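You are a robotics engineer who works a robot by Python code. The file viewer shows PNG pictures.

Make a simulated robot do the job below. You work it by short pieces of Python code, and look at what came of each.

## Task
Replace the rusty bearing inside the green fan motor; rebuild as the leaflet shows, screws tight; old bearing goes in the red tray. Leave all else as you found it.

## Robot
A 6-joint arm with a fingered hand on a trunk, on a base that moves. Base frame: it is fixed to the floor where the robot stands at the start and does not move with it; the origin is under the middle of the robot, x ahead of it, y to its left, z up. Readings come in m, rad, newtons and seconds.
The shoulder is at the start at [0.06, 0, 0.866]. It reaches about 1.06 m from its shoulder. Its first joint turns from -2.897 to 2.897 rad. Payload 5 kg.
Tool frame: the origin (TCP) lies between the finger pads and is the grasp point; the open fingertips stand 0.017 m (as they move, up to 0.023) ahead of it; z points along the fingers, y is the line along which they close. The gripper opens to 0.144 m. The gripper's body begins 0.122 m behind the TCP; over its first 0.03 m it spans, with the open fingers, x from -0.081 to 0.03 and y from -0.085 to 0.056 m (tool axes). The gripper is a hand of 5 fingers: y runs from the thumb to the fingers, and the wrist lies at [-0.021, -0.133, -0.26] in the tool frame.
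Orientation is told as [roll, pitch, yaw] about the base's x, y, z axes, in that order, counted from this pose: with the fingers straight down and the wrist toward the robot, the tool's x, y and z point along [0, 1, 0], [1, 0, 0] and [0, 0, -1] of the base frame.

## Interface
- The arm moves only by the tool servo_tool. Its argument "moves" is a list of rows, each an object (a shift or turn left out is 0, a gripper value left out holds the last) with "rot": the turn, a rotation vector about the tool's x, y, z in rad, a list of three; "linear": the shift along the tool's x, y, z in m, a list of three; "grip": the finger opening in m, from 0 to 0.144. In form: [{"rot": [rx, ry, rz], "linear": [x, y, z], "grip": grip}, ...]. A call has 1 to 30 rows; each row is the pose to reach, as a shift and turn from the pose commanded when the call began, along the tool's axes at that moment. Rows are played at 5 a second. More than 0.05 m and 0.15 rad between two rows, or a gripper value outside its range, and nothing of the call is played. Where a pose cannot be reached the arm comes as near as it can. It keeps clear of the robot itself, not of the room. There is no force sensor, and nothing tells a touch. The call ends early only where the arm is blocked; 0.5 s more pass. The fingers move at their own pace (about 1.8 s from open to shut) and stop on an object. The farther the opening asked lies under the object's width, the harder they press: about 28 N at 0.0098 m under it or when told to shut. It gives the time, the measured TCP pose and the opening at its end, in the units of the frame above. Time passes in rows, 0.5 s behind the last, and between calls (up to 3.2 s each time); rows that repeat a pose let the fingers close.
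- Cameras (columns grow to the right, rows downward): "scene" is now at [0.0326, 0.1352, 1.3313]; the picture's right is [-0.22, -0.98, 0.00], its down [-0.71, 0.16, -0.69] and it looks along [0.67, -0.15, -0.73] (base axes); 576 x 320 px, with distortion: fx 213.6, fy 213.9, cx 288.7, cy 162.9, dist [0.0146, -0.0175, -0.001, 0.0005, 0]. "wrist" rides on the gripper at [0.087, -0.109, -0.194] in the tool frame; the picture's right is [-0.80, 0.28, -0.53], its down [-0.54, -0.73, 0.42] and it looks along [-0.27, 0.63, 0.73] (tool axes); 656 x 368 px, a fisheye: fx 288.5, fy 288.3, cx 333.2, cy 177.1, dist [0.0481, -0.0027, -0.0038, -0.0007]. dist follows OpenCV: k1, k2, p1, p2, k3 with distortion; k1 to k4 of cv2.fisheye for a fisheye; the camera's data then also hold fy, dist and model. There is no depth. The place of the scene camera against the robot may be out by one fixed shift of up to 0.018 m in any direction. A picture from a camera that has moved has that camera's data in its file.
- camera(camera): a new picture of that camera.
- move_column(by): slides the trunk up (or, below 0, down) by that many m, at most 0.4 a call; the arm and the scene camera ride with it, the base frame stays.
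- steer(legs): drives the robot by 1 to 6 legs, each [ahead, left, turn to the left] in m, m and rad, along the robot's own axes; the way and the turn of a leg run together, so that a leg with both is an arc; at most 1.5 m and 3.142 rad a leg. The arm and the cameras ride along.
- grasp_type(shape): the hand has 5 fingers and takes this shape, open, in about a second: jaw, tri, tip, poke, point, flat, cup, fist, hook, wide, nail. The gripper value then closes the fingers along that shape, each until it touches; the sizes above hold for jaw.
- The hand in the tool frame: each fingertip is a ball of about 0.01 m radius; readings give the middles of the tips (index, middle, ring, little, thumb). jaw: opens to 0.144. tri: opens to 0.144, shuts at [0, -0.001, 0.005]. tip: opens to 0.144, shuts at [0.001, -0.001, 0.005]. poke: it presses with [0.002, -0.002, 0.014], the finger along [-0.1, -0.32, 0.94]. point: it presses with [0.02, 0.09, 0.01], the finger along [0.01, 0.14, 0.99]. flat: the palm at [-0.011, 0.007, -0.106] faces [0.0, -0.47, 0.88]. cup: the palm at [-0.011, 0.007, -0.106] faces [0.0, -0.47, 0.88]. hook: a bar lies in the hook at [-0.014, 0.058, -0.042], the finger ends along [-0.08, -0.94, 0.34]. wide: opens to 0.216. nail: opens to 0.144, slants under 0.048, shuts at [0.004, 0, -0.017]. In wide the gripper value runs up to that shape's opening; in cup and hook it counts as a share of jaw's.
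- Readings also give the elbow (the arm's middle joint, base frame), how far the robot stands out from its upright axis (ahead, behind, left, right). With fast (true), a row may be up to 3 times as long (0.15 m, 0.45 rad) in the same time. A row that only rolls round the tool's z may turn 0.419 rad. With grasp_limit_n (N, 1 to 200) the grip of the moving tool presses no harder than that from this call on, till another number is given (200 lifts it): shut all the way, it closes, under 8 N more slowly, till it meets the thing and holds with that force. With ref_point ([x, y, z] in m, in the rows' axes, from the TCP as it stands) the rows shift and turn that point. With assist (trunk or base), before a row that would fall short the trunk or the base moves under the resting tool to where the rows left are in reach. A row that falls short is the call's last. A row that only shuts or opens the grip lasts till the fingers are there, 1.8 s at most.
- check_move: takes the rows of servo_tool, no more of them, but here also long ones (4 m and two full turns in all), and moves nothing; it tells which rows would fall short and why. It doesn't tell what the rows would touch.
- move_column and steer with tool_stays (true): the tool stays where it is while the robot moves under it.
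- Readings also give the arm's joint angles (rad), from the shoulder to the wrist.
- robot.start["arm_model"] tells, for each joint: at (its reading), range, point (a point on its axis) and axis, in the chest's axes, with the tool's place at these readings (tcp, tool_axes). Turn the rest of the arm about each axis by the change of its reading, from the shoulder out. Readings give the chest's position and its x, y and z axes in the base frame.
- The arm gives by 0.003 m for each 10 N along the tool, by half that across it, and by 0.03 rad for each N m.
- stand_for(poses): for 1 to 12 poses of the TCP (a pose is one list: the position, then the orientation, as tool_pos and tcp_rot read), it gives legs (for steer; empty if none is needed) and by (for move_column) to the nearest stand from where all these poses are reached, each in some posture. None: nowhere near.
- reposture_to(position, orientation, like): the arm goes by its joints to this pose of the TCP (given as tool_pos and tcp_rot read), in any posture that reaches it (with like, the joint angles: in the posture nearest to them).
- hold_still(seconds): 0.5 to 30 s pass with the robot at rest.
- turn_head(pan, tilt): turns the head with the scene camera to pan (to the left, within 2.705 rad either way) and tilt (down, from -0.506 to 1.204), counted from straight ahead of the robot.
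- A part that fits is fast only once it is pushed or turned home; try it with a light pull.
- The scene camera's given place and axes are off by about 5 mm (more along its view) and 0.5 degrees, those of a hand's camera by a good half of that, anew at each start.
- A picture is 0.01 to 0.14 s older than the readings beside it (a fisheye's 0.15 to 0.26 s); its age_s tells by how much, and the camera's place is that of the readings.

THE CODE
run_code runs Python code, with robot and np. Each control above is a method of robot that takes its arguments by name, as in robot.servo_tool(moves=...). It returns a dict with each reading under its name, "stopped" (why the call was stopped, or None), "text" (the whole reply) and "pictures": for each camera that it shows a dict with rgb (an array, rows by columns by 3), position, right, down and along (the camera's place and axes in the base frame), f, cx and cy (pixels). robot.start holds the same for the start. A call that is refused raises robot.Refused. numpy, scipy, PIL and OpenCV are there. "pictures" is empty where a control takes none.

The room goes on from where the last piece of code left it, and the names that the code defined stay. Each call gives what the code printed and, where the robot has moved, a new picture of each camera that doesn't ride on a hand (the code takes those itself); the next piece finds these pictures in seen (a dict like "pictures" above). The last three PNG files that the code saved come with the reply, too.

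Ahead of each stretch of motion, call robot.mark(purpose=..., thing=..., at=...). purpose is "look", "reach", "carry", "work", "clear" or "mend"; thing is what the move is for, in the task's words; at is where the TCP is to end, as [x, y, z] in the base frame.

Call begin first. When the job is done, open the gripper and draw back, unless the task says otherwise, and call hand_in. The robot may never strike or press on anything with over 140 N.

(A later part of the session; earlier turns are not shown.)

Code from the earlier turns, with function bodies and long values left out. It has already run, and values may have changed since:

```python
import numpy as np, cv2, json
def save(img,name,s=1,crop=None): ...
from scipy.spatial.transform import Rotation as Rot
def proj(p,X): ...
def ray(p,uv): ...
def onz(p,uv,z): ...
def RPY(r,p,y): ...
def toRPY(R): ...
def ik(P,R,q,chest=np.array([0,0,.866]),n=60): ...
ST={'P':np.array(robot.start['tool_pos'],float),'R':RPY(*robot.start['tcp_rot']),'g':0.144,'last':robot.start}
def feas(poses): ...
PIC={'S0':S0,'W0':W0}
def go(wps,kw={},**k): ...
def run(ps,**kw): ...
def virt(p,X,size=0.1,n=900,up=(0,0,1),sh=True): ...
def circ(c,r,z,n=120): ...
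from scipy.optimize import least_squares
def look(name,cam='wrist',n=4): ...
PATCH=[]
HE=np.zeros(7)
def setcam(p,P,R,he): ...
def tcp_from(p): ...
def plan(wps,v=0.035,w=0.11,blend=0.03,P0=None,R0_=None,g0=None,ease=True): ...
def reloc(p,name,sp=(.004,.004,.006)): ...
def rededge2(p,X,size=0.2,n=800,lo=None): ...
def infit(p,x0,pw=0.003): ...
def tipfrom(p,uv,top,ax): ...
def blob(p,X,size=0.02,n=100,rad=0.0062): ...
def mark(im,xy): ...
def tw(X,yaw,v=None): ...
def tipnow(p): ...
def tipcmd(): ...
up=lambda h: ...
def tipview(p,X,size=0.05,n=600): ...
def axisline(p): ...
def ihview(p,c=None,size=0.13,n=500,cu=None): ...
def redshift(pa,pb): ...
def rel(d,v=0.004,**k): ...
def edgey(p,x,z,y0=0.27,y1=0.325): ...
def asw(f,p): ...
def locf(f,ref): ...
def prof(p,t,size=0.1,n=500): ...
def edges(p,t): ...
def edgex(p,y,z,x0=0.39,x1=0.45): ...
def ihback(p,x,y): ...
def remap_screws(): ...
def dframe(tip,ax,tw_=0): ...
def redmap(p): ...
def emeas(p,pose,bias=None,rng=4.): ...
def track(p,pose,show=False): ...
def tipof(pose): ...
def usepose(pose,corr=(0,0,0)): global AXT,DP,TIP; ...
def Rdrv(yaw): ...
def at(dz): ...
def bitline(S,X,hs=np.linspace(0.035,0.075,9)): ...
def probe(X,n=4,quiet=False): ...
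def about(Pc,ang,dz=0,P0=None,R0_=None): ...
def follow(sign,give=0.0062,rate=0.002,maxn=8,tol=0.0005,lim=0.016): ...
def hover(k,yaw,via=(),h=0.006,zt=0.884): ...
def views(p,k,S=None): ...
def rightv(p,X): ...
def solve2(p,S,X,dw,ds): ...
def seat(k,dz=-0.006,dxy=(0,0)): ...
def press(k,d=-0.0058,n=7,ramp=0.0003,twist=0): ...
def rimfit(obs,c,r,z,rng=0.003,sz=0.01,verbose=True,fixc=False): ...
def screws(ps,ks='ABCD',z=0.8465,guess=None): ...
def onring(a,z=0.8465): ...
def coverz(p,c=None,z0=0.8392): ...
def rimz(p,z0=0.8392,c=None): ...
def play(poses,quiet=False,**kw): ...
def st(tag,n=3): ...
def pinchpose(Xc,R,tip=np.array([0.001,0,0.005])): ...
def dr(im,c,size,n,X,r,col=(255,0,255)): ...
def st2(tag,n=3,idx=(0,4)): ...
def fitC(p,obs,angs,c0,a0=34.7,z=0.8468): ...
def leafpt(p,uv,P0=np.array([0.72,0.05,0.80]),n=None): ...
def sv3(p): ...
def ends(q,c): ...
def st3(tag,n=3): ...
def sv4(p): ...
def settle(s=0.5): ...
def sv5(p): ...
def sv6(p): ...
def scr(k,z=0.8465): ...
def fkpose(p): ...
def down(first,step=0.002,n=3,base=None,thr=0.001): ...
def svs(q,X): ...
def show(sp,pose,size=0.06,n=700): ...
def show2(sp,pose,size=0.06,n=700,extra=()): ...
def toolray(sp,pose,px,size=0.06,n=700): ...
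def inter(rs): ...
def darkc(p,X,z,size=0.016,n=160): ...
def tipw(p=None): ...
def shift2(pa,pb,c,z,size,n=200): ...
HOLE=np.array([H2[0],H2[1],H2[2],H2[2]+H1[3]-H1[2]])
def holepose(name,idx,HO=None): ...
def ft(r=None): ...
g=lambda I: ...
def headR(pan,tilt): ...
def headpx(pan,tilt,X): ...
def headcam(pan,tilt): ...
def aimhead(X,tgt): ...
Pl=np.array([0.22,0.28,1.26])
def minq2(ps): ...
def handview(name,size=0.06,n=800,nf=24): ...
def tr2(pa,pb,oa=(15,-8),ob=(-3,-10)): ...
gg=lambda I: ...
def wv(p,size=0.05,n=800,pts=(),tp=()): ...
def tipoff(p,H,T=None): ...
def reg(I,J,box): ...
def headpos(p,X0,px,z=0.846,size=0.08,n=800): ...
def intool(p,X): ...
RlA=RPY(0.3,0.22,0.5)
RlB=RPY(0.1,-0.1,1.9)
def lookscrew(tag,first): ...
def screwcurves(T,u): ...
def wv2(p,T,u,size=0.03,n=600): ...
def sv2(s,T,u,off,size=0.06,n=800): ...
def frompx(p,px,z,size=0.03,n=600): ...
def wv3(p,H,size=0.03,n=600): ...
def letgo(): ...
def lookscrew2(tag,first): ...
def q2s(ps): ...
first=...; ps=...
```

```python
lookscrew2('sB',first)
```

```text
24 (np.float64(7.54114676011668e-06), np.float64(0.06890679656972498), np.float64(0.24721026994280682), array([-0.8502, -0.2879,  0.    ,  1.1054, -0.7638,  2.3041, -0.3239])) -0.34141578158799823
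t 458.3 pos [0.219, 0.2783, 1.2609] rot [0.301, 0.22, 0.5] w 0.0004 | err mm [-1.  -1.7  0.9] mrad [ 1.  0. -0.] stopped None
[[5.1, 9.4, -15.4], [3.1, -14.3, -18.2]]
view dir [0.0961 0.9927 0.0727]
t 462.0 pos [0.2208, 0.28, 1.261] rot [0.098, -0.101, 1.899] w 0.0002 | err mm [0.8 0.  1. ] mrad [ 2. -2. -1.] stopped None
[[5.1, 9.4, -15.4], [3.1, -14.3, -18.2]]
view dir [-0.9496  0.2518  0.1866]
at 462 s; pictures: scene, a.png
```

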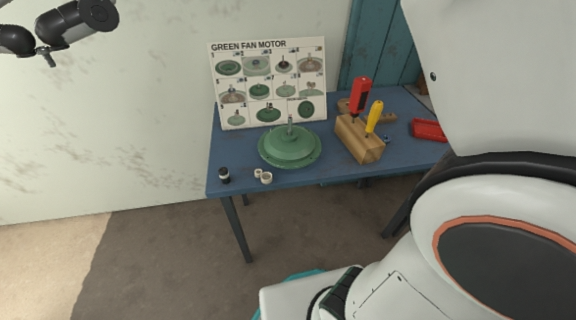

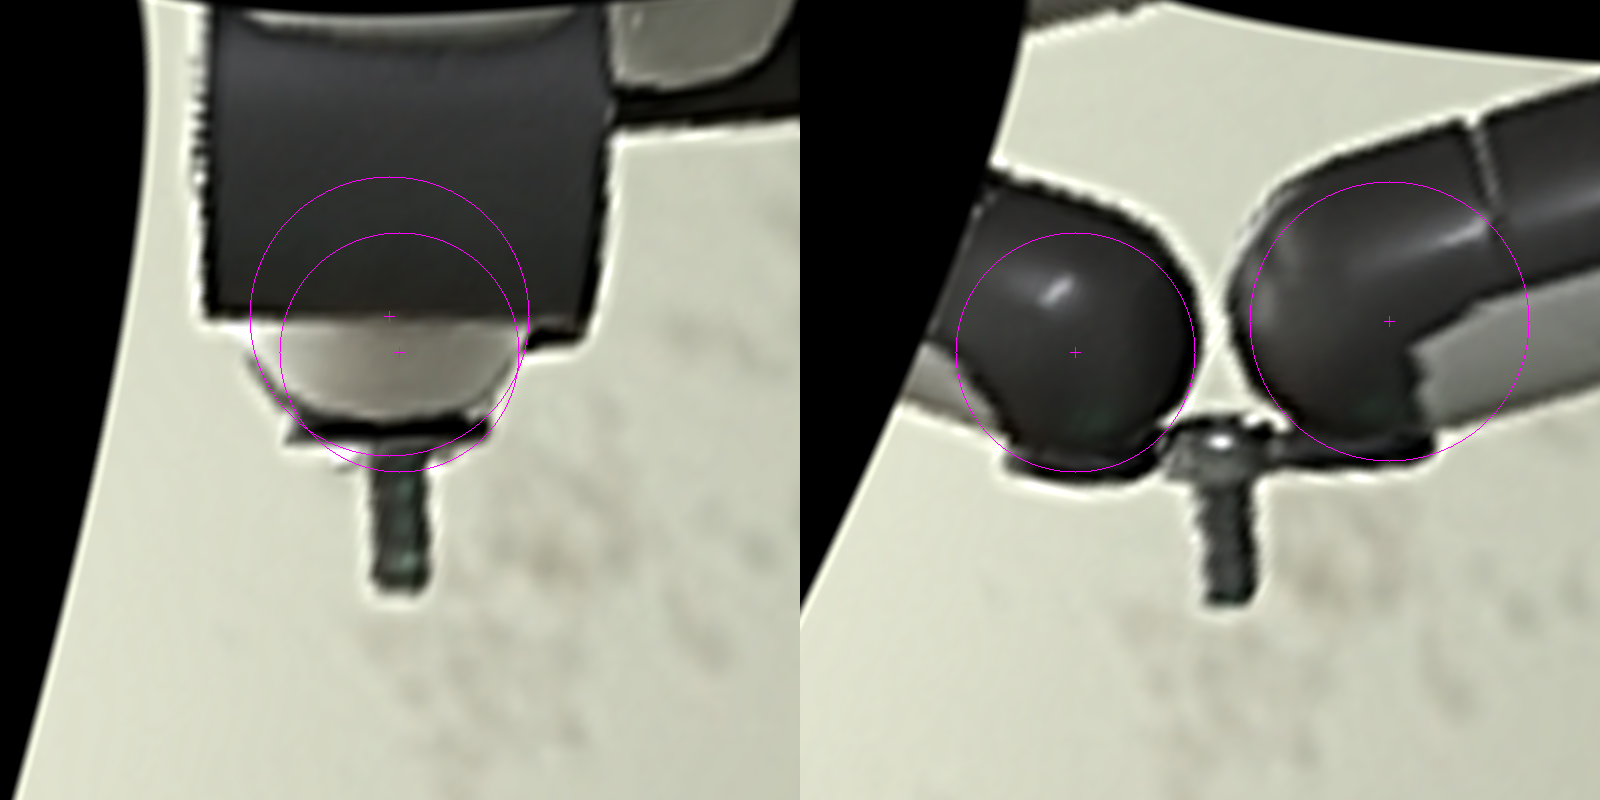

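```python
def rawview(s,size=0.06,n=800):
    P,Rt,_=s['hp'];return virt(s,P+Rt@np.array([0.004,0,-0.012]),size,n,up=-Rt[:,2],sh=False)
def regs(I,J,box,sc=4):
    f=lambda A:cv2.resize(A,None,fx=1/sc,fy=1/sc,interpolation=cv2.INTER_AREA).astype(np.float32).mean(2)
    a,b=f(I),f(J);x0,y0,x1,y1=[v//sc for v in box];T=np.ascontiguousarray(a[y0:y1,x0:x1])
    m=cv2.matchTemplate(b,T,cv2.TM_CCOEFF_NORMED);yy,xx=np.mgrid[:m.shape[0],:m.shape[1]];m[np.hypot(xx-x0,yy-y0)>90/sc]=-1
    y,x=np.unravel_index(m.argmax(),m.shape);W=np.array([[1,0,x],[0,1,y]],np.float32)
    cc,W=cv2.findTransformECC(T,b,W,cv2.MOTION_TRANSLATION,(3,100,1e-6),None,1);return (W[:,2]-[x0,y0])*sc,cc
TH0=np.array([0.0034,-0.0105,-0.0194])
def screwtip(tag,tipA,baseA,tipB,baseB):
    sa,sb=PIC[tag+'A'],PIC[tag+'B']
    dA,ca=regs(rawview(PIC['sL1'])[0],rawview(sa)[0],(200,280,660,430));dB,cb=regs(rawview(PIC['sL2'])[0],rawview(sb)[0],(470,120,720,440))
    pa=np.array([406,299])+dA;pb=np.array([549,301])+dB
    dW,cw=reg(PIC['L2w']['rgb'],PIC[tag+'Bw']['rgb'],(322,238,354,262))
    pw=PIC[tag+'Bw'];P,Rt=pw['pose'];uv=proj(pw,P+Rt@TH0)[0]+dW
    o=Rt.T@(pw['position']-P);d=Rt.T@ray(pw,uv)[0];zt=np.mean([sa['hp'][2][4][2],sb['hp'][2][4][2],-0.0183])-0.0005;TH=o+d*(zt-o[2])/d[2]
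    off=[]
    for s_,pp in ((sa,pa),(sb,pb)):
        P,Rt,_=s_['hp'];off.append(pp-rawview(s_)[2](P+Rt@TH)[0])
    f=lambda a,b:inter([toolray(sa,sa['hp'],np.array(a)-off[0],0.06,800),toolray(sb,sb['hp'],np.array(b)-off[1],0.06,800)])
    t=f(tipA,tipB);m=f(baseA,baseB);u=(t[0]-m[0])/np.linalg.norm(t[0]-m[0])
    print('thumb',TH*1000,'cc',round(ca,3),round(cb,3),cw,'tip',t[0]*1000,np.round(t[1][0]*1000,2),'u',u);return t[0],u
TSW,US=screwtip('sB',(401,590),(399,485),(431,598),(424,495))
```

```text
thumb [  3.781  -12.0798 -18.7333] cc 0.981 0.994 0.997 tip [ 3.6227 -1.3136  3.499 ] 0.18 u [-0.0245 -0.0627  0.9977]
at 462 s; pictures: none, as the robot has not moved
```

```python
def torack(i,Rk,h=0.007):
    Pk=HOLE[i]+up(h)-Rk@TSW-np.array([-0.0002,-0.0008,0.0012])
    yaw=toRPY(Rk)[2]
    wps=[((0.34,0.23,1.23),RPY(0.12,-0.05,1.3)),((0.47,-0.05,1.17),RPY(0.05,-0.1,0.7)),((0.58,-0.32,1.07),RPY(0.0,-0.15,yaw)),((0.64,Pk[1],0.93),Rk),(Pk+up(0.025),Rk,None,0.03),(Pk,Rk,None,0.012)]
    ps=plan(wps,v=0.044,w=0.13,blend=0.06);print(len(ps),feas(ps),minq2(ps));assert minq2(ps)>-0.39 and feas(ps)[0]<1e-3
    robot.mark(purpose='carry',thing='screw (to the screw rack)',at=[float(v) for v in Pk-up(h+0.006)])
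    r=run(ps);settle();print(ft())
Rk=RPY(0.02,-0.06,0.35);print(Rk@US)
torack(1,Rk)
p=holepose('R17',[0]);d=tipoff(p,HOLE[1])
save(wv(p,0.1,pts=HOLE,tp=[TSW]),'a.png');save(wv3(p,HOLE[1]),'b.png')
```

```text
[-0.001  -0.0052 -1.    ]
29 (np.float64(9.047656682885647e-06), np.float64(0.06512055830393432), np.float64(0.12309524408053611), array([ 0.7609,  0.6002,  0.    ,  1.1935,  0.3411,  1.3216, -1.7215])) -0.22230731114159555
t 469.2 pos [0.6551, -0.3673, 0.8321] rot [0.02, -0.062, 0.348] w 0.0 | err mm [ 0.1 -1.8  0. ] mrad [ 1. -2. -2.] stopped None
[[5.1, 9.4, -15.4], [3.0, -13.2, -17.5]]
tip-hole mm [ 0.63 -0.4   5.03] [[5.1, 9.4, -15.4], [3.0, -13.2, -17.5]]
at 470 s; pictures: scene, a.png, b.png
```

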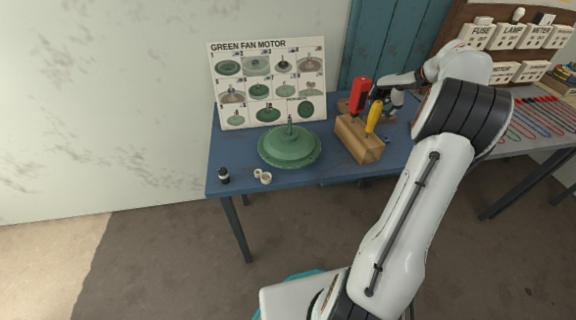

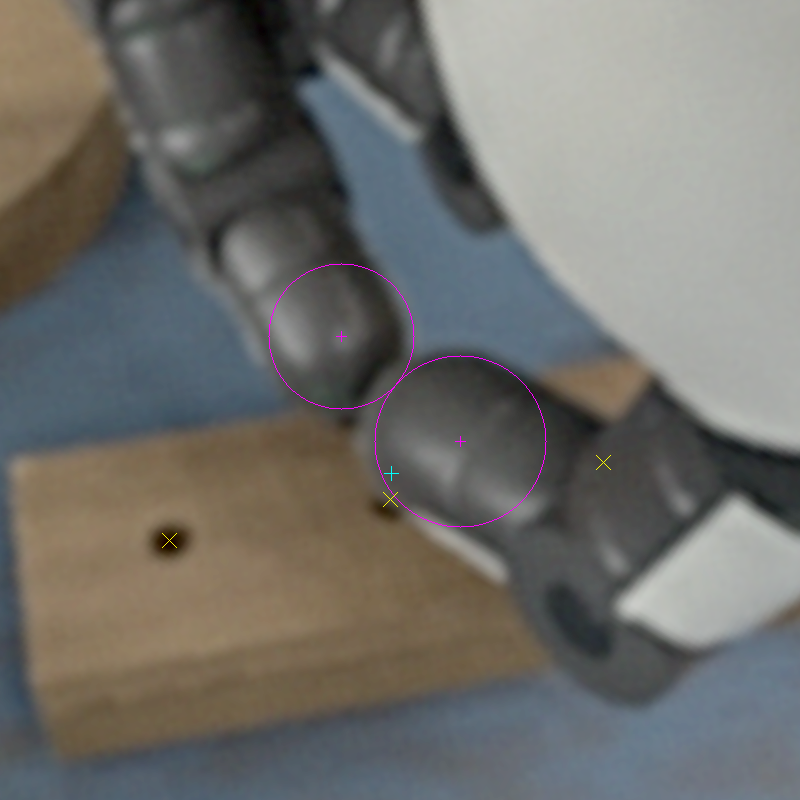

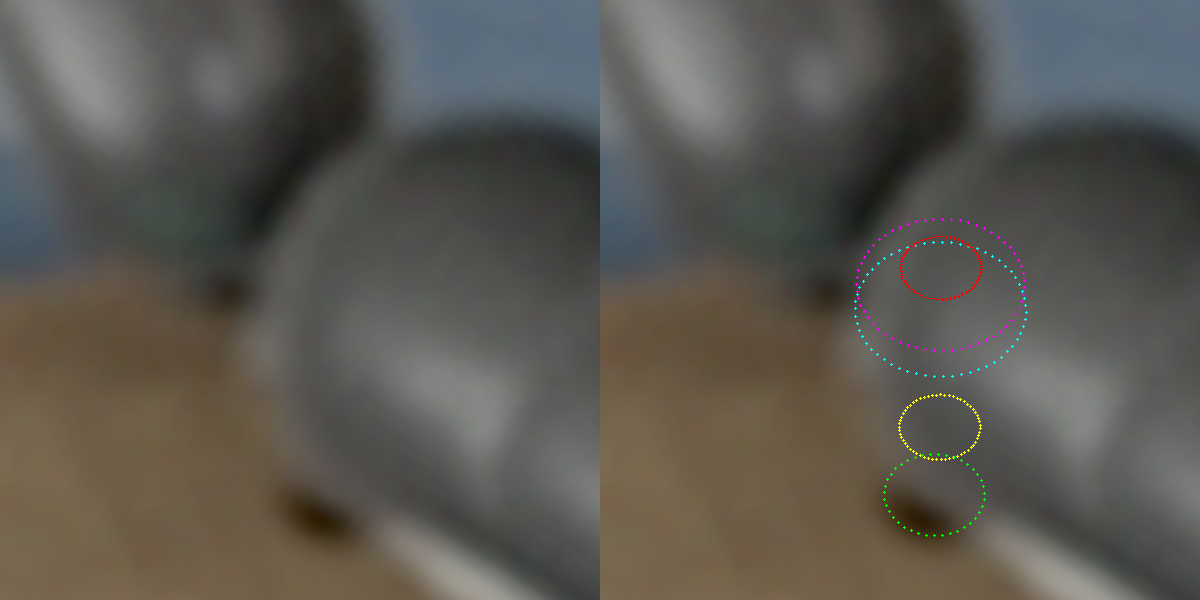

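```python
Ht=HOLE[1]+np.array([-0.0002,0.0003,0])
d=tipoff(p,Ht)
r=rel((-d[0],-d[1],-(d[2]-0.002)),v=0.004);settle()
p=holepose('R18',[0]);d=tipoff(p,Ht)
```

```text
tip-hole mm [ 0.83 -0.7   5.03] [[5.1, 9.4, -15.4], [3.0, -13.2, -17.5]]
t 470.1 pos [0.6545, -0.3657, 0.8315] rot [0.02, -0.061, 0.349] w 0.0 | err mm [ 0.3 -0.9  2.4] mrad [ 0. -1. -1.] stopped None
tip-hole mm [-0.3   0.16  4.28] [[5.1, 9.4, -15.4], [3.0, -13.2, -17.5]]
at 471 s; pictures: scene
```

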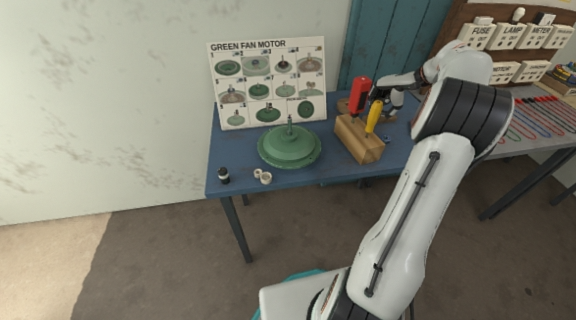

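```python
a=wv3(p,Ht)
r=rel((0.0001,-0.0001,-0.006),v=0.003);settle()
p=holepose('R19',[0]);d=tipoff(p,Ht);save(np.vstack([a,wv3(p,Ht)]),'b.png')
```

```text
t 472.1 pos [0.6542, -0.3645, 0.8256] rot [0.023, -0.061, 0.349] w 0.0 | err mm [-0.1  0.4  2.5] mrad [ 3.  0. -1.] stopped None
tip-hole mm [-0.21 -0.09 -0.78] [[5.1, 9.4, -15.4], [3.0, -13.2, -17.5]]
at 473 s; pictures: scene, b.png
```

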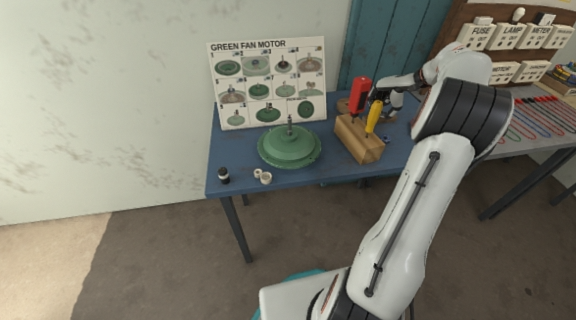

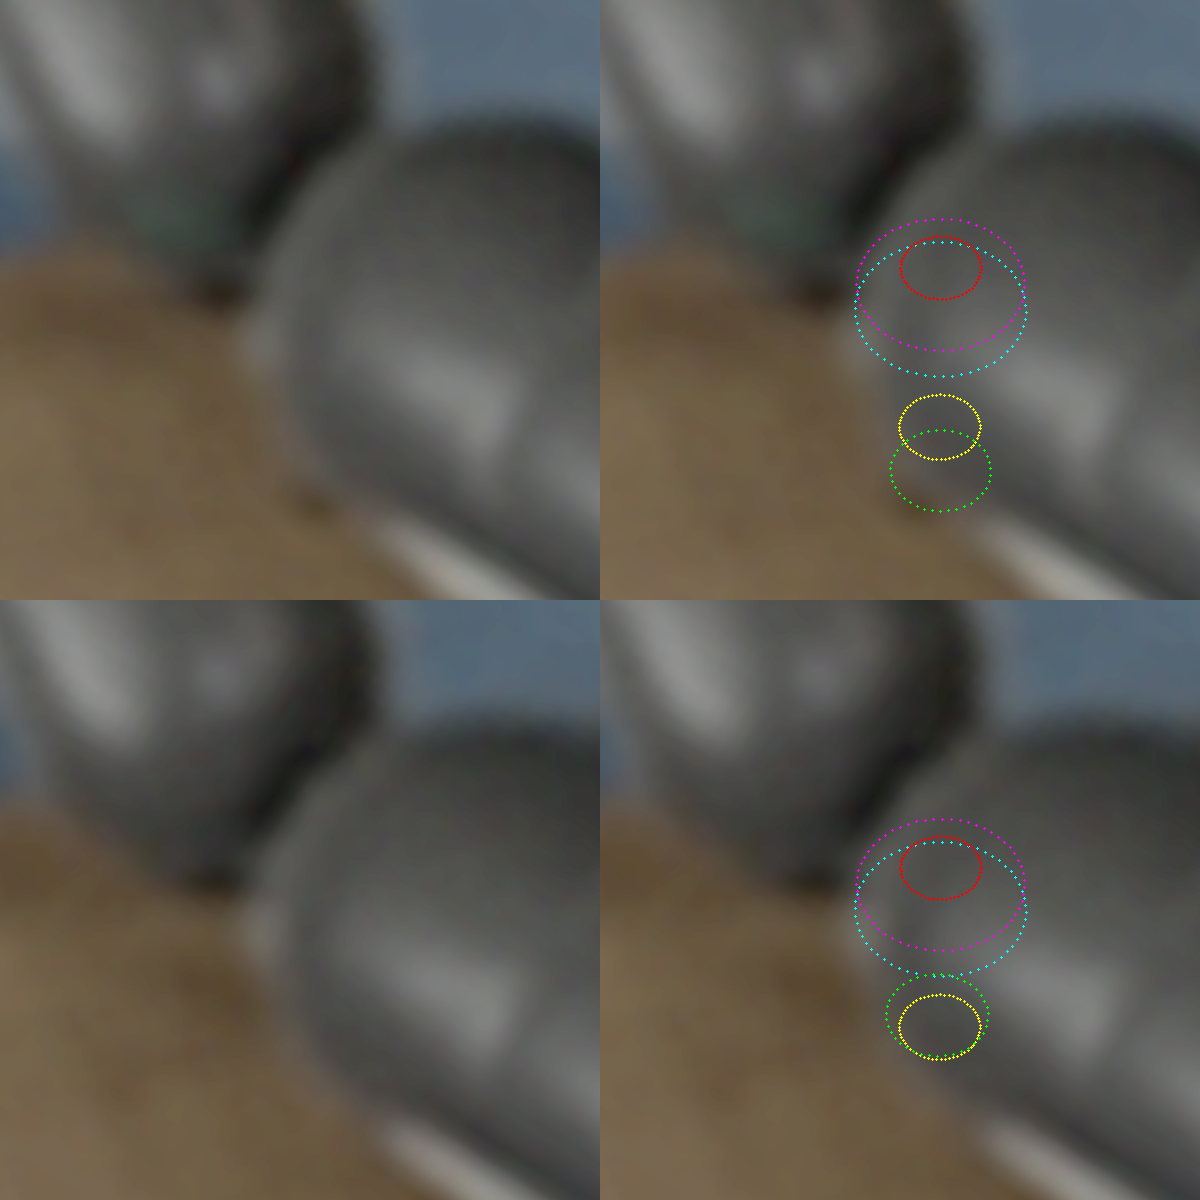

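```python
a=wv3(p,Ht)
r=rel((0.0001,0.0,-0.005),v=0.0025);settle()
p=holepose('R20',[0]);d=tipoff(p,Ht);save(np.vstack([a,wv3(p,Ht)]),'b.png')
```

```text
t 473.7 pos [0.6546, -0.3648, 0.8251] rot [0.021, -0.064, 0.349] w 0.0008 | err mm [0.2 0.1 7. ] mrad [ 2. -3. -1.] stopped None
tip-hole mm [ 0.14 -0.33 -1.09] [[5.1, 9.4, -15.4], [3.0, -13.2, -17.5]]
at 474 s; pictures: scene, b.png
```

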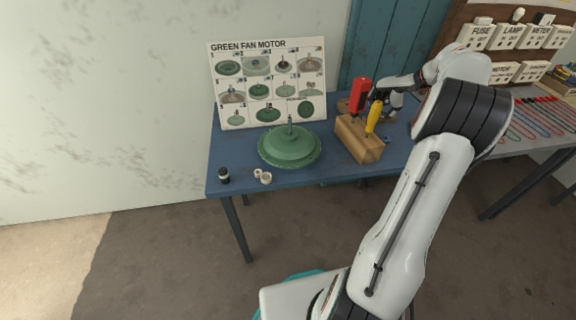

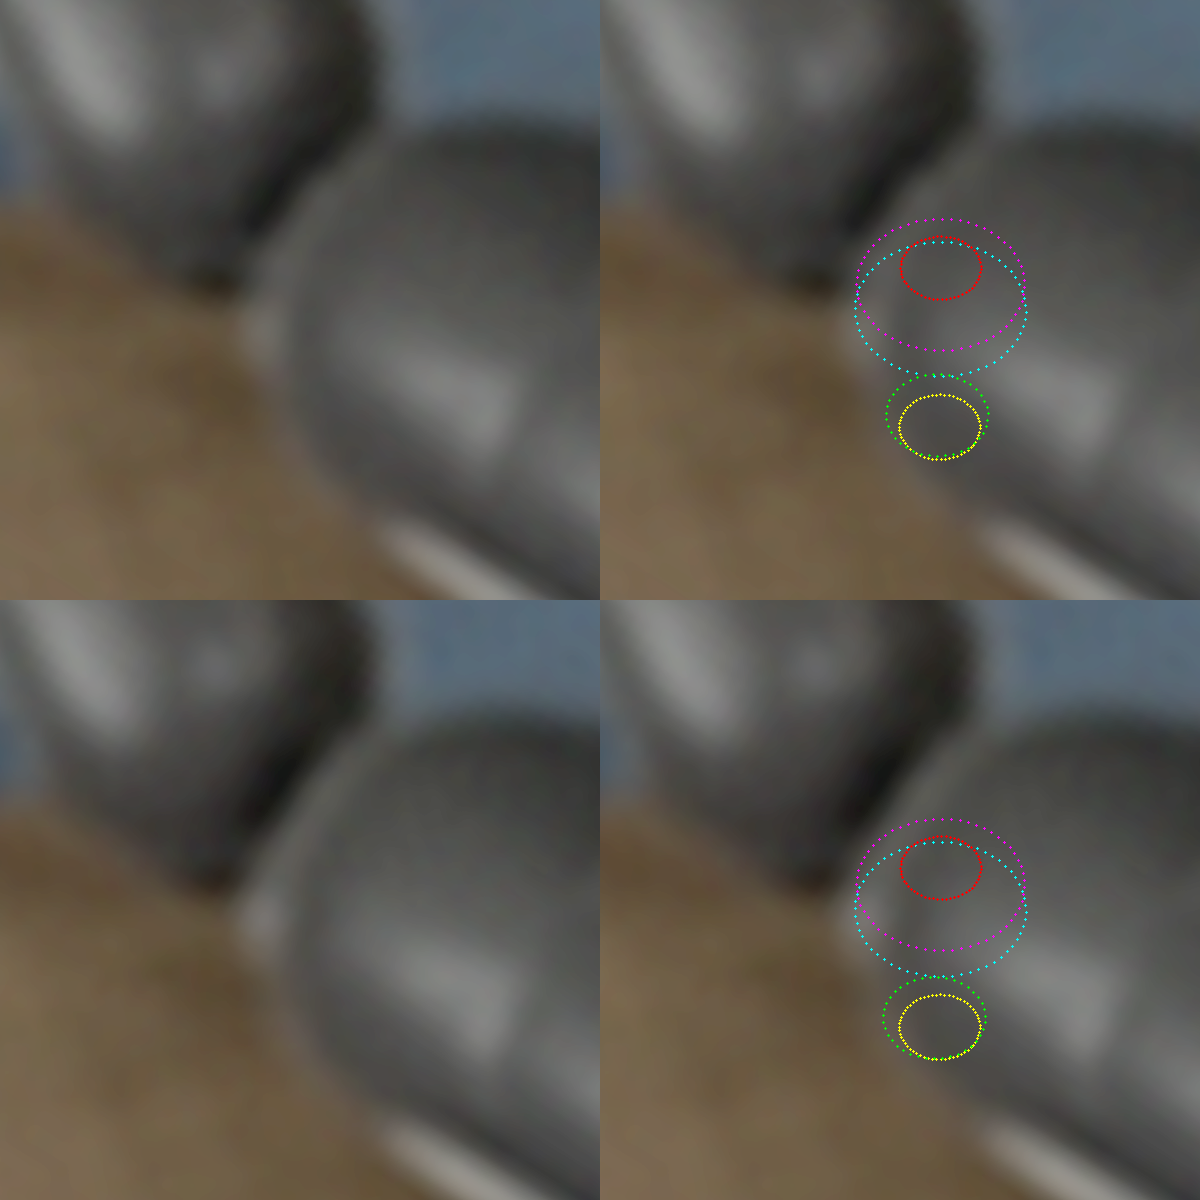

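```python
robot.mark(purpose='mend',thing='near-right screw (into the screw rack)',at=[float(v) for v in ST['P']])
ey=np.r_[ST['R'][:2,1],0];ex=np.r_[ST['R'][:2,0],0]
Pb0=ST['P'].copy()
r=go([(Pb0+up(0.0075),),(Pb0+up(0.0075)+0.001*ey,)],v=0.004,blend=0.0003);settle()
p=holepose('R21',[0]);d=tipoff(p,Ht);save(wv3(p,Ht),'b.png');print('along y,x',d@ey*1000,d@ex*1000)
```

```text
t 475.6 pos [0.6549, -0.365, 0.8275] rot [0.022, -0.059, 0.348] w 0.0 | err mm [-0.4 -0.5  1.9] mrad [ 2.  2. -2.] stopped None
tip-hole mm [0.43 0.63 0.06] [[5.1, 9.4, -15.4], [3.0, -13.2, -17.5]]
along y,x 0.6154629915271026 0.4414309153669746
at 476 s; pictures: scene, b.png
```

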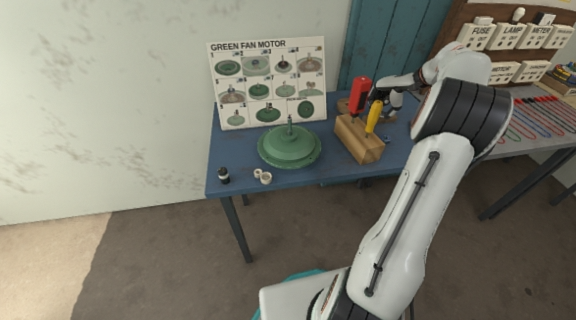

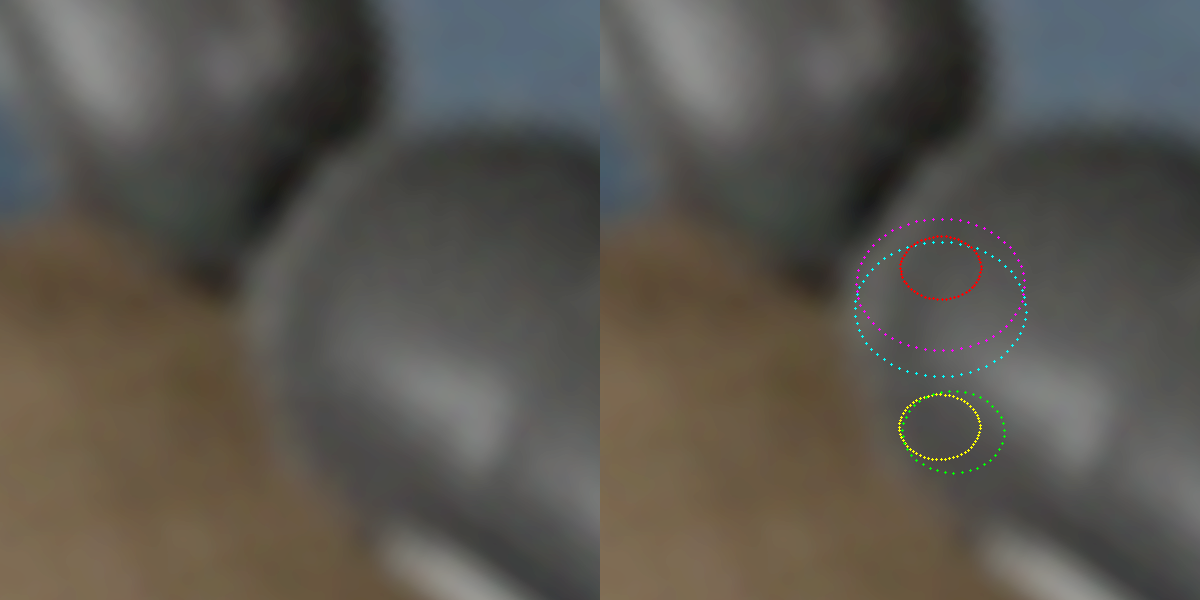

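```python
r=go([(ST['P']+0.0003*ey-up(0.0045),)],v=0.0025);settle()
p=holepose('R22',[0]);d=tipoff(p,Ht);save(wv3(p,Ht),'b.png');print('along y,x',d@ey*1000,d@ex*1000)
```

```text
t 477.3 pos [0.6562, -0.3644, 0.8267] rot [0.019, -0.063, 0.349] w 0.0006 | err mm [0.6 0.  5.6] mrad [ 0. -3. -1.] stopped None
tip-hole mm [ 0.85  0.58 -0.07] [[5.1, 9.4, -15.4], [4.4, -13.0, -17.8]]
along y,x 0.9961381642654508 0.24691882647072128
at 478 s; pictures: scene, b.png
```

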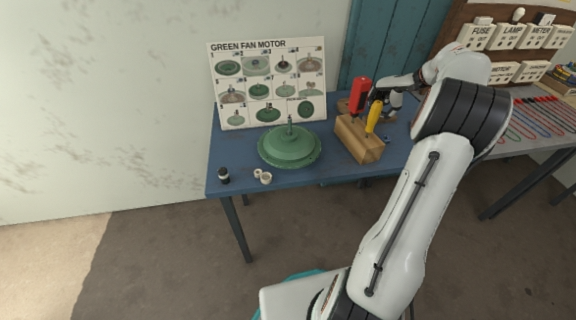

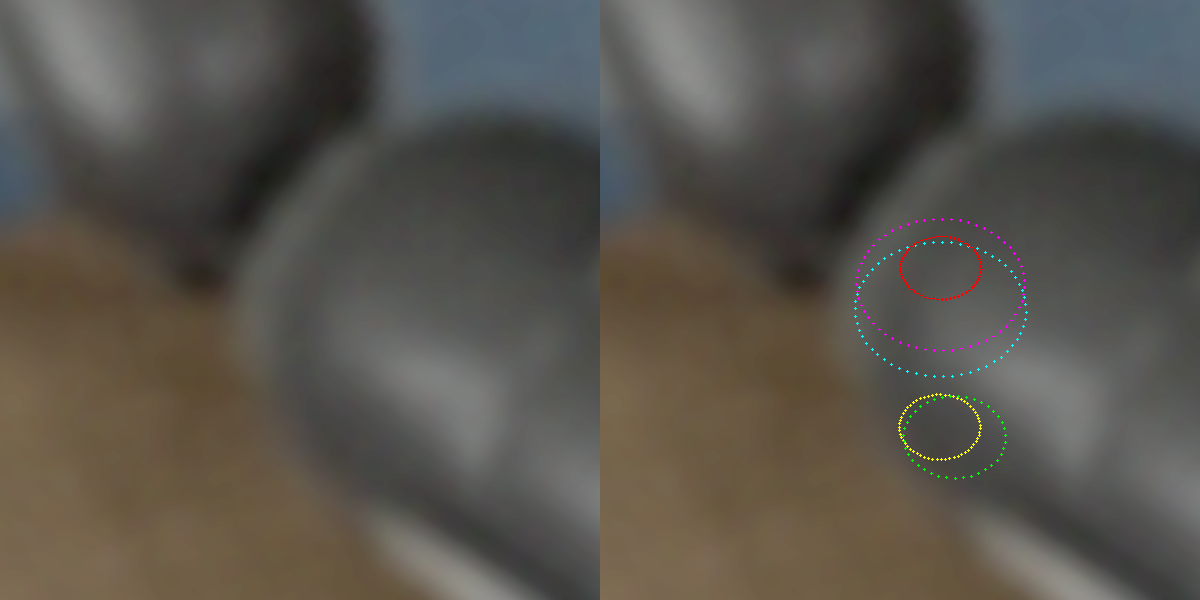

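```python
def hop(ty,tx,name,idx,lift=0.0065):
    global p,d
    dd=(ty-d@ey)*ey+(tx-d@ex)*ex
    r=go([(ST['P']+up(lift),),(ST['P']+up(lift)+dd,)],v=0.004,blend=0.0003);settle()
    p=holepose(name,idx);d=tipoff(p,Ht);print('along y,x',d@ey*1000,d@ex*1000)
hop(-0.0006,-0.0008,'R23',[0],0.007);save(wv3(p,Ht),'b.png')
```

```text
t 478.9 pos [0.6547, -0.3653, 0.8293] rot [0.023, -0.062, 0.35] w 0.0 | err mm [0.2 0.7 1.2] mrad [ 3. -1.  0.] stopped None
tip-hole mm [ 0.39 -0.81  2.7 ] [[5.1, 9.4, -15.4], [3.0, -13.1, -17.9]]
along y,x 0.08592391440969513 -0.8921109033579677
at 479 s; pictures: scene, b.png
```

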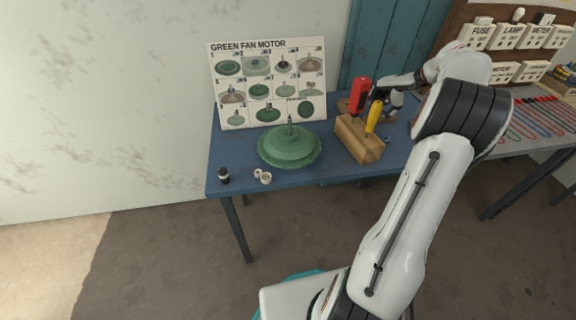

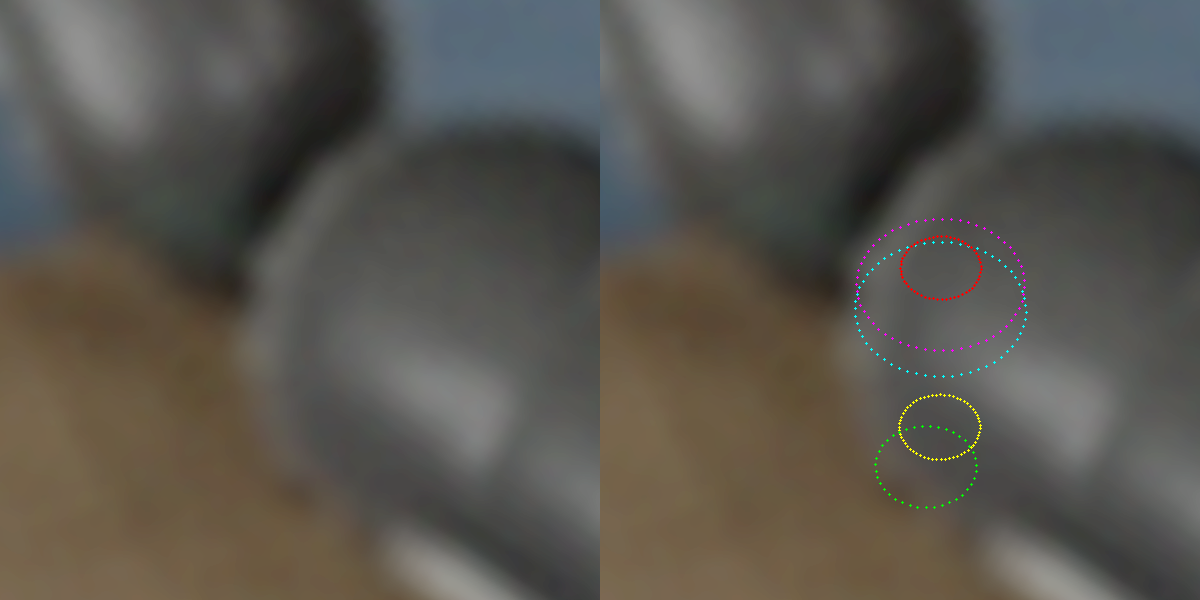

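```python
from skimage.restoration import richardson_lucy
```

```text
Traceback (most recent call last):
  File "code234", line 1, in <module>
    from skimage.restoration import richardson_lucy
ModuleNotFoundError: No module named 'skimage'
at 479 s; pictures: none, as the robot has not moved
```

```python
def avg(n=40): return np.mean([robot.camera(camera='wrist')['pictures']['wrist']['rgb'].astype(np.float32) for i in range(n)],0)
def rl(I,sig=1.0,it=25):
    I=np.clip(I.astype(np.float32),1,None);E=I.copy()
    for i in range(it): E=E*cv2.GaussianBlur(I/cv2.GaussianBlur(E,(0,0),sig),(0,0),sig)
    return E
PIC['R23']['rgb']=np.clip(avg(),0,255)
def crop3(k,sig=1.0):
    q=dict(PIC[k]);q['rgb']=np.clip(rl(q['rgb'],sig),0,255).astype(np.uint8);P,Rt=q['pose'];X=P+Rt@np.array([0.006,0.0,-0.006])
    im,back,fwd=virt(q,X,0.024,480,sh=False);im=np.ascontiguousarray(np.clip((im.astype(float)-15)*3,0,255).astype(np.uint8))
    for q_ in fwd(circ(Ht,0.00265,Ht[2],20)): cv2.circle(im,(int(q_[0]),int(q_[1])),1,(0,255,0),-1)
    return im
ks=['R17','R18','R19','R20','R21','R23']
ims=[crop3(k) for k in ks];save(np.vstack([np.hstack(ims[:3]),np.hstack(ims[3:])]),'a.png');PIC['R23']['rgb']=PIC['R23']['rgb'].astype(np.uint8)
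```

```text
at 479 s; pictures: a.png
```

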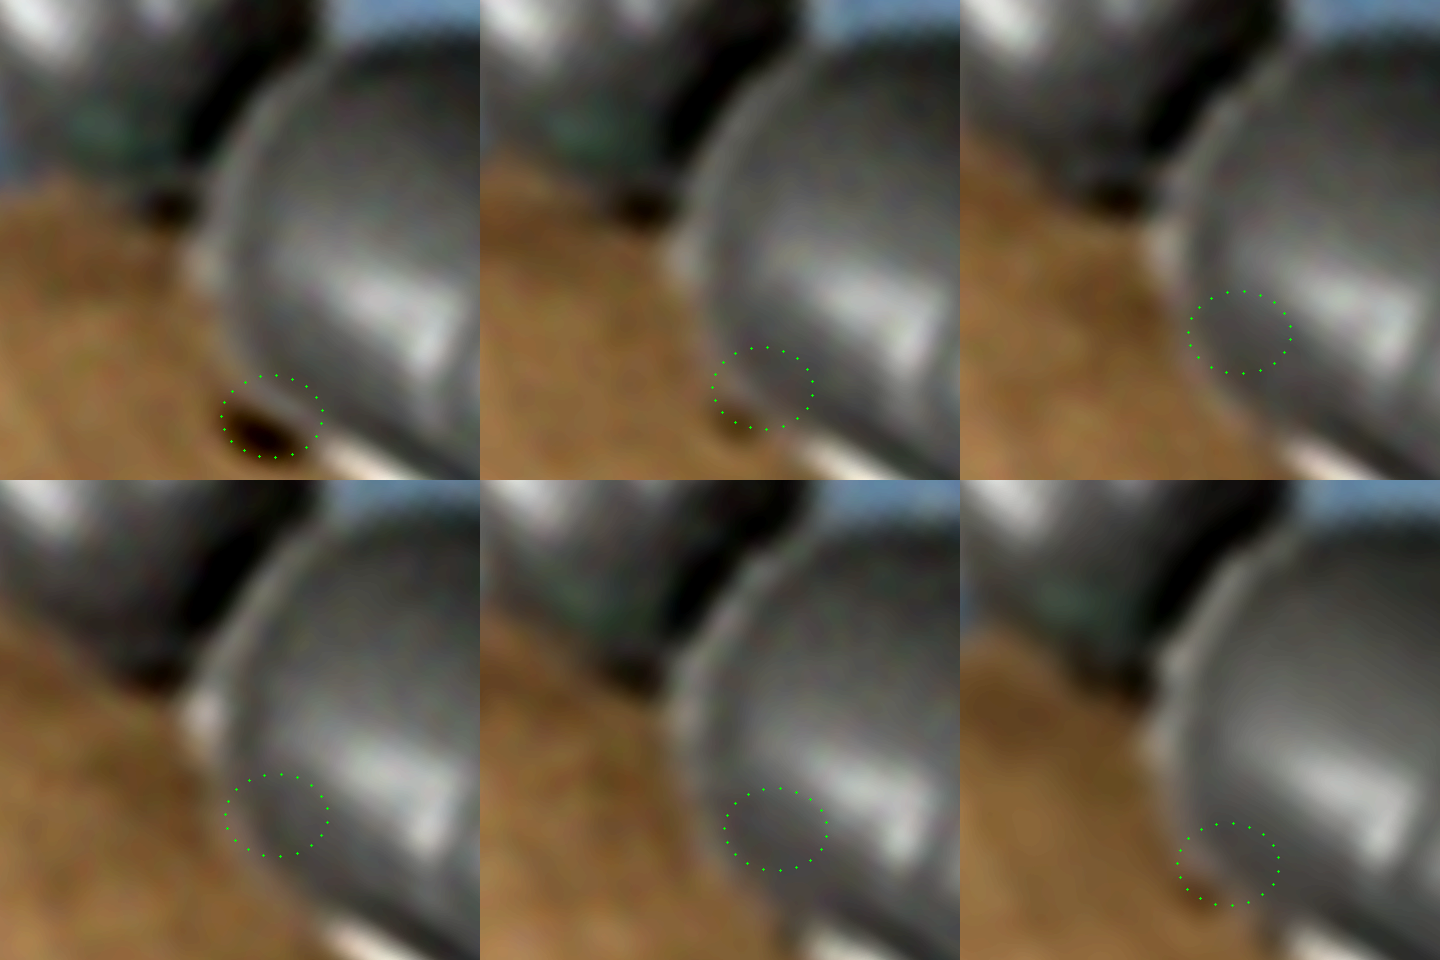

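```python
r=go([(ST['P']-0.0008*ey-up(0.0015),),(ST['P']-0.0008*ey-up(0.006),)],v=0.0025,blend=0.0003);settle()
p=holepose('R24',[0]);d=tipoff(p,Ht);print('along y,x',d@ey*1000,d@ex*1000);save(wv3(p,Ht),'b.png')
```

```text
t 480.9 pos [0.6543, -0.3665, 0.8267] rot [0.022, -0.06, 0.35] w 0.0007 | err mm [ 0.6 -0.3  4.6] mrad [2. 1. 0.] stopped None
tip-hole mm [-0.67 -0.88 -0.09] [[5.1, 9.4, -15.4], [3.0, -13.1, -17.9]]
along y,x -0.9277317972950656 -0.5925071675862804
at 481 s; pictures: scene, b.png
```

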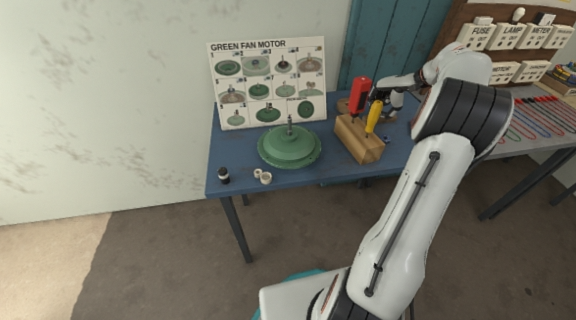

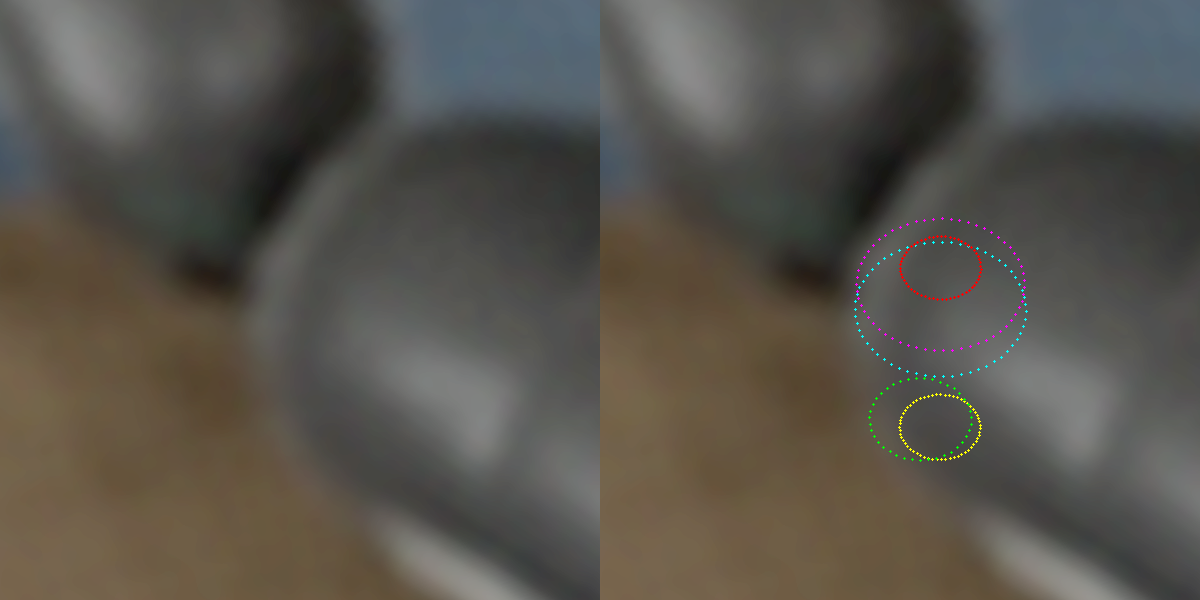

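```python
save(PIC['R19']['rgb'],'w.png',2); print(len(PATCH),PATCH[0].keys())
```

```text
97 dict_keys(['X', 'u', 'v', 'size', 'kind', 'T', 'obs'])
at 481 s; pictures: w.png
```

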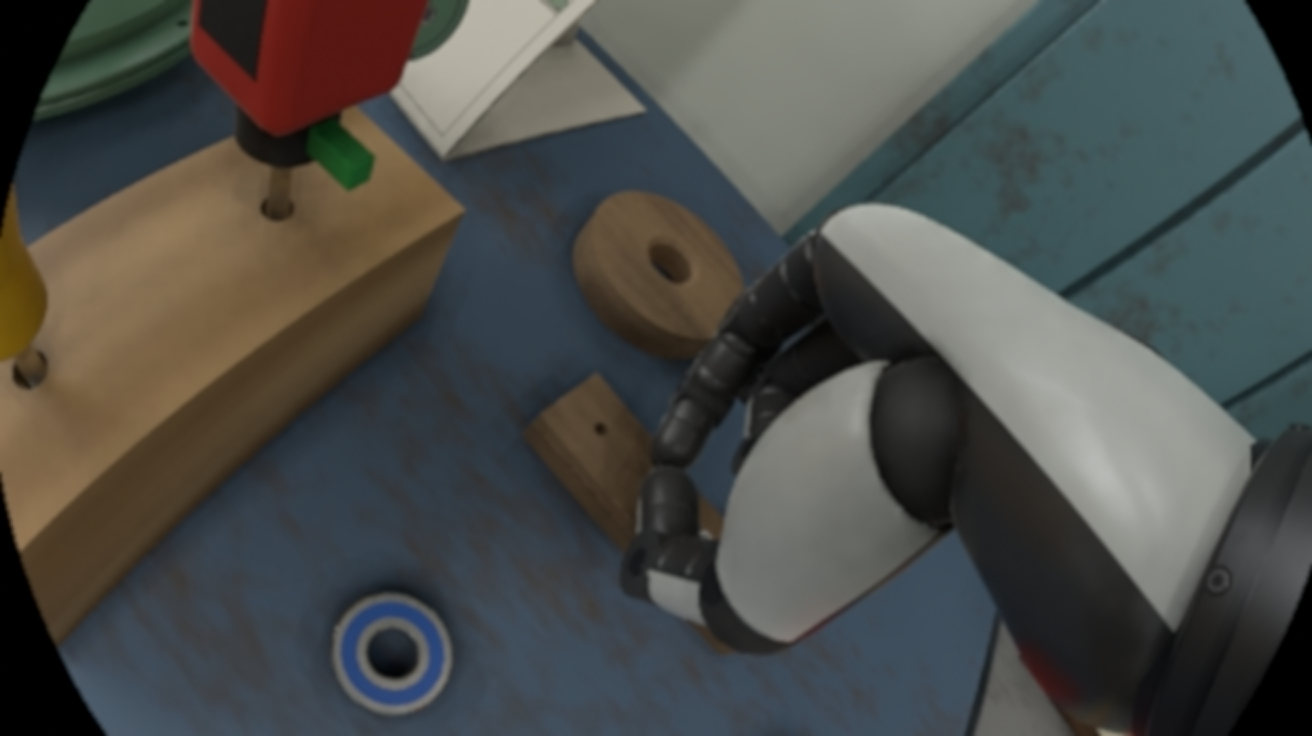

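```python
def relpose(ref,p,feats,hw=9):
    """pose of p from landmarks (pixel, height) in ref; returns (P,R)"""
    a=ref['rgb'].astype(np.float32).mean(2);b=p['rgb'].astype(np.float32).mean(2);X=[];UV=[]
    for (u,v),z in feats:
        u,v=int(u),int(v);Xw=onz(ref,(u,v),z)[0] if z<5 else ref['position']+ray(ref,(u,v))[0]*(z/100)
        g0=proj(p,Xw)[0];W=np.array([[1,0,g0[0]-hw],[0,1,g0[1]-hw]],np.float32)
        try: cc,W=cv2.findTransformECC(np.ascontiguousarray(a[v-hw:v+hw+1,u-hw:u+hw+1]),b,W,cv2.MOTION_TRANSLATION,(3,100,1e-6),None,1)
        except Exception: continue
        if cc>0.9: X.append(Xw);UV.append(W[:,2]+hw)
    X=np.array(X);UV=np.array(UV);q=dict(p);P0,Rr=p['pose']
    def res(d):
        setcam(q,P0+d[:3],Rot.from_rotvec(d[3:]).as_matrix()@Rr,HE);return np.r_[((proj(q,X)-UV)/0.05).ravel(),d/[.002,.002,.002,.004,.004,.004]]
    s_=least_squares(res,np.zeros(6),x_scale=1e-3,loss='soft_l1');r_=res(s_.x)[:-6]
    return (P0+s_.x[:3],Rot.from_rotvec(s_.x[3:]).as_matrix()@Rr),len(X),round(float(np.sqrt((r_**2).mean()))*0.05,3)
FE=[((300,214),0.8228),((299,190),0.8228),((267,216),0.8228),((335,131),0.833),((196,326),0.811),((172,318),0.811),((218,335),0.811),((138,104),0.872),((229,105),0.872),((16,186),0.872),((222,76),0.802),((320,55),0.80),((177,86),0.90),((505,82),55),((540,140),55),((255,105),0.8),((235,235),0.8),((120,290),0.8),((280,310),0.8),((390,112),0.8),((90,12),0.839),((490,335),0.8)]
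ref=PIC['R19']
for k in ['R17','R18','R19','R20','R21','R22','R23','R24']:
    (P,Rr),n,e=relpose(ref,PIC[k],FE);d_=P+Rr@TSW-Ht;print(k,n,e,'y,x,z',np.round([d_@ey*1000,d_@ex*1000,d_[2]*1000],2),'cmd z',PIC[k]['cmd'][0][2].round(4),'give',round((P[2]-PIC[k]['cmd'][0][2])*1000,1))
```

```text
R17 22 0.569 y,x,z [ 0.5  -1.08  4.97] cmd z 0.8321 give -0.8
R18 22 0.399 y,x,z [-0.03 -0.2   3.67] cmd z 0.8291 give 0.9
R19 22 0.0 y,x,z [-0.23 -0.01 -0.78] cmd z 0.8231 give 2.4
R20 22 0.149 y,x,z [ 0.11 -0.37 -1.3 ] cmd z 0.8181 give 6.9
R21 22 0.252 y,x,z [ 1.17  0.03 -0.59] cmd z 0.8256 give 0.1
R22 22 0.28 y,x,z [ 1.73 -0.32 -1.34] cmd z 0.8211 give 3.9
R23 22 0.345 y,x,z [ 0.55 -1.16  1.96] cmd z 0.8281 give 0.2
R24 22 0.192 y,x,z [-0.4  -0.85 -1.  ] cmd z 0.8221 give 3.2
at 481 s; pictures: none, as the robot has not moved
```

```python
def relpose(ref,p,feats,hw=9,dbg=False):
    a=cv2.GaussianBlur(ref['rgb'].astype(np.float32).mean(2),(0,0),0.7);b=cv2.GaussianBlur(p['rgb'].astype(np.float32).mean(2),(0,0),0.7);X=[];UV=[];Wt=[];id_=[]
    for i,((u,v),z) in enumerate(feats):
        u,v=int(u),int(v);Xw=onz(ref,(u,v),z)[0] if z<5 else ref['position']+ray(ref,(u,v))[0]*(z/100)
        g0=proj(p,Xw)[0];W=np.array([[1,0,g0[0]-hw],[0,1,g0[1]-hw]],np.float32);T=np.ascontiguousarray(a[v-hw:v+hw+1,u-hw:u+hw+1])
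        try: cc,W=cv2.findTransformECC(T,b,W,cv2.MOTION_TRANSLATION,(3,100,1e-6),None,1)
        except Exception: continue
        gy,gx=np.gradient(T);G=np.c_[gx.ravel(),gy.ravel()];Hh=G.T@G;Cv=np.linalg.inv(Hh+1e-6*np.eye(2))*9+0.04**2*np.eye(2)
        if cc>0.9: X.append(Xw);UV.append(W[:,2]+hw);Wt.append(np.linalg.cholesky(np.linalg.inv(Cv)).T);id_.append(i)
    X=np.array(X);UV=np.array(UV);Wt=np.array(Wt);q=dict(p);P0,Rr=p['pose']
    def res(d):
        setcam(q,P0+d[:3],Rot.from_rotvec(d[3:]).as_matrix()@Rr,HE);return np.r_[np.einsum('nij,nj->ni',Wt,proj(q,X)-UV).ravel(),d/[.002,.002,.002,.004,.004,.004]]
    s_=least_squares(res,np.zeros(6),x_scale=1e-3,loss='cauchy',f_scale=1.5);r_=res(s_.x)[:-6].reshape(-1,2)
    if dbg: print(dict(zip(id_,np.round(np.linalg.norm(r_,axis=1),1).tolist())))
    return (P0+s_.x[:3],Rot.from_rotvec(s_.x[3:]).as_matrix()@Rr),len(X),round(float(np.median(np.linalg.norm(r_,axis=1))),2)
for k in ['R17','R18','R19','R20','R21','R22','R23','R24']:
    (P,Rr),n,e=relpose(ref,PIC[k],FE,dbg=k in('R18','R22','R24'));d_=P+Rr@TSW-Ht;print(k,n,e,'y,x,z',np.round([d_@ey*1000,d_@ex*1000,d_[2]*1000],2),'cmd z',PIC[k]['cmd'][0][2].round(4),'give',round((P[2]-PIC[k]['cmd'][0][2])*1000,1))
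```

```text
R17 22 2.59 y,x,z [ 0.36 -1.07  5.11] cmd z 0.8321 give -0.7
{0: 4.8, 1: 3.4, 2: 1.4, 3: 0.8, 4: 4.7, 5: 2.6, 6: 0.9, 7: 1.3, 8: 0.5, 9: 1.0, 10: 2.9, 11: 1.1, 12: 14.1, 13: 6.2, 14: 28.2, 15: 1.6, 16: 0.4, 17: 0.6, 18: 1.0, 19: 3.2, 20: 11.4, 21: 13.5}
R18 22 2.11 y,x,z [ 0.04 -0.16  3.46] cmd z 0.8291 give 0.7
R19 22 0.0 y,x,z [-0.23 -0.01 -0.78] cmd z 0.8231 give 2.4
R20 22 0.83 y,x,z [ 0.08 -0.38 -1.31] cmd z 0.8181 give 6.9
R21 22 2.31 y,x,z [ 1.16  0.05 -0.61] cmd z 0.8256 give 0.1
{0: 3.1, 1: 3.9, 2: 1.7, 3: 1.3, 4: 5.5, 5: 1.0, 6: 1.3, 7: 0.4, 8: 0.7, 9: 0.6, 10: 0.2, 11: 0.9, 12: 5.3, 13: 1.2, 14: 6.4, 15: 0.1, 16: 0.1, 17: 0.4, 18: 0.3, 19: 1.0, 20: 28.1, 21: 4.8}
R22 22 1.14 y,x,z [ 1.74 -0.29 -1.38] cmd z 0.8211 give 3.9
R23 22 1.7 y,x,z [ 0.53 -1.11  2.1 ] cmd z 0.8281 give 0.3
{0: 0.7, 1: 2.6, 2: 2.1, 3: 1.9, 4: 1.2, 5: 12.0, 6: 4.3, 7: 2.5, 8: 0.4, 9: 0.5, 10: 1.5, 11: 2.9, 12: 3.8, 13: 0.7, 14: 4.7, 15: 0.1, 16: 0.3, 17: 0.3, 18: 0.2, 19: 0.8, 20: 5.2, 21: 2.5}
R24 22 1.67 y,x,z [-0.4  -0.85 -0.97] cmd z 0.8221 give 3.3
at 481 s; pictures: none, as the robot has not moved
```

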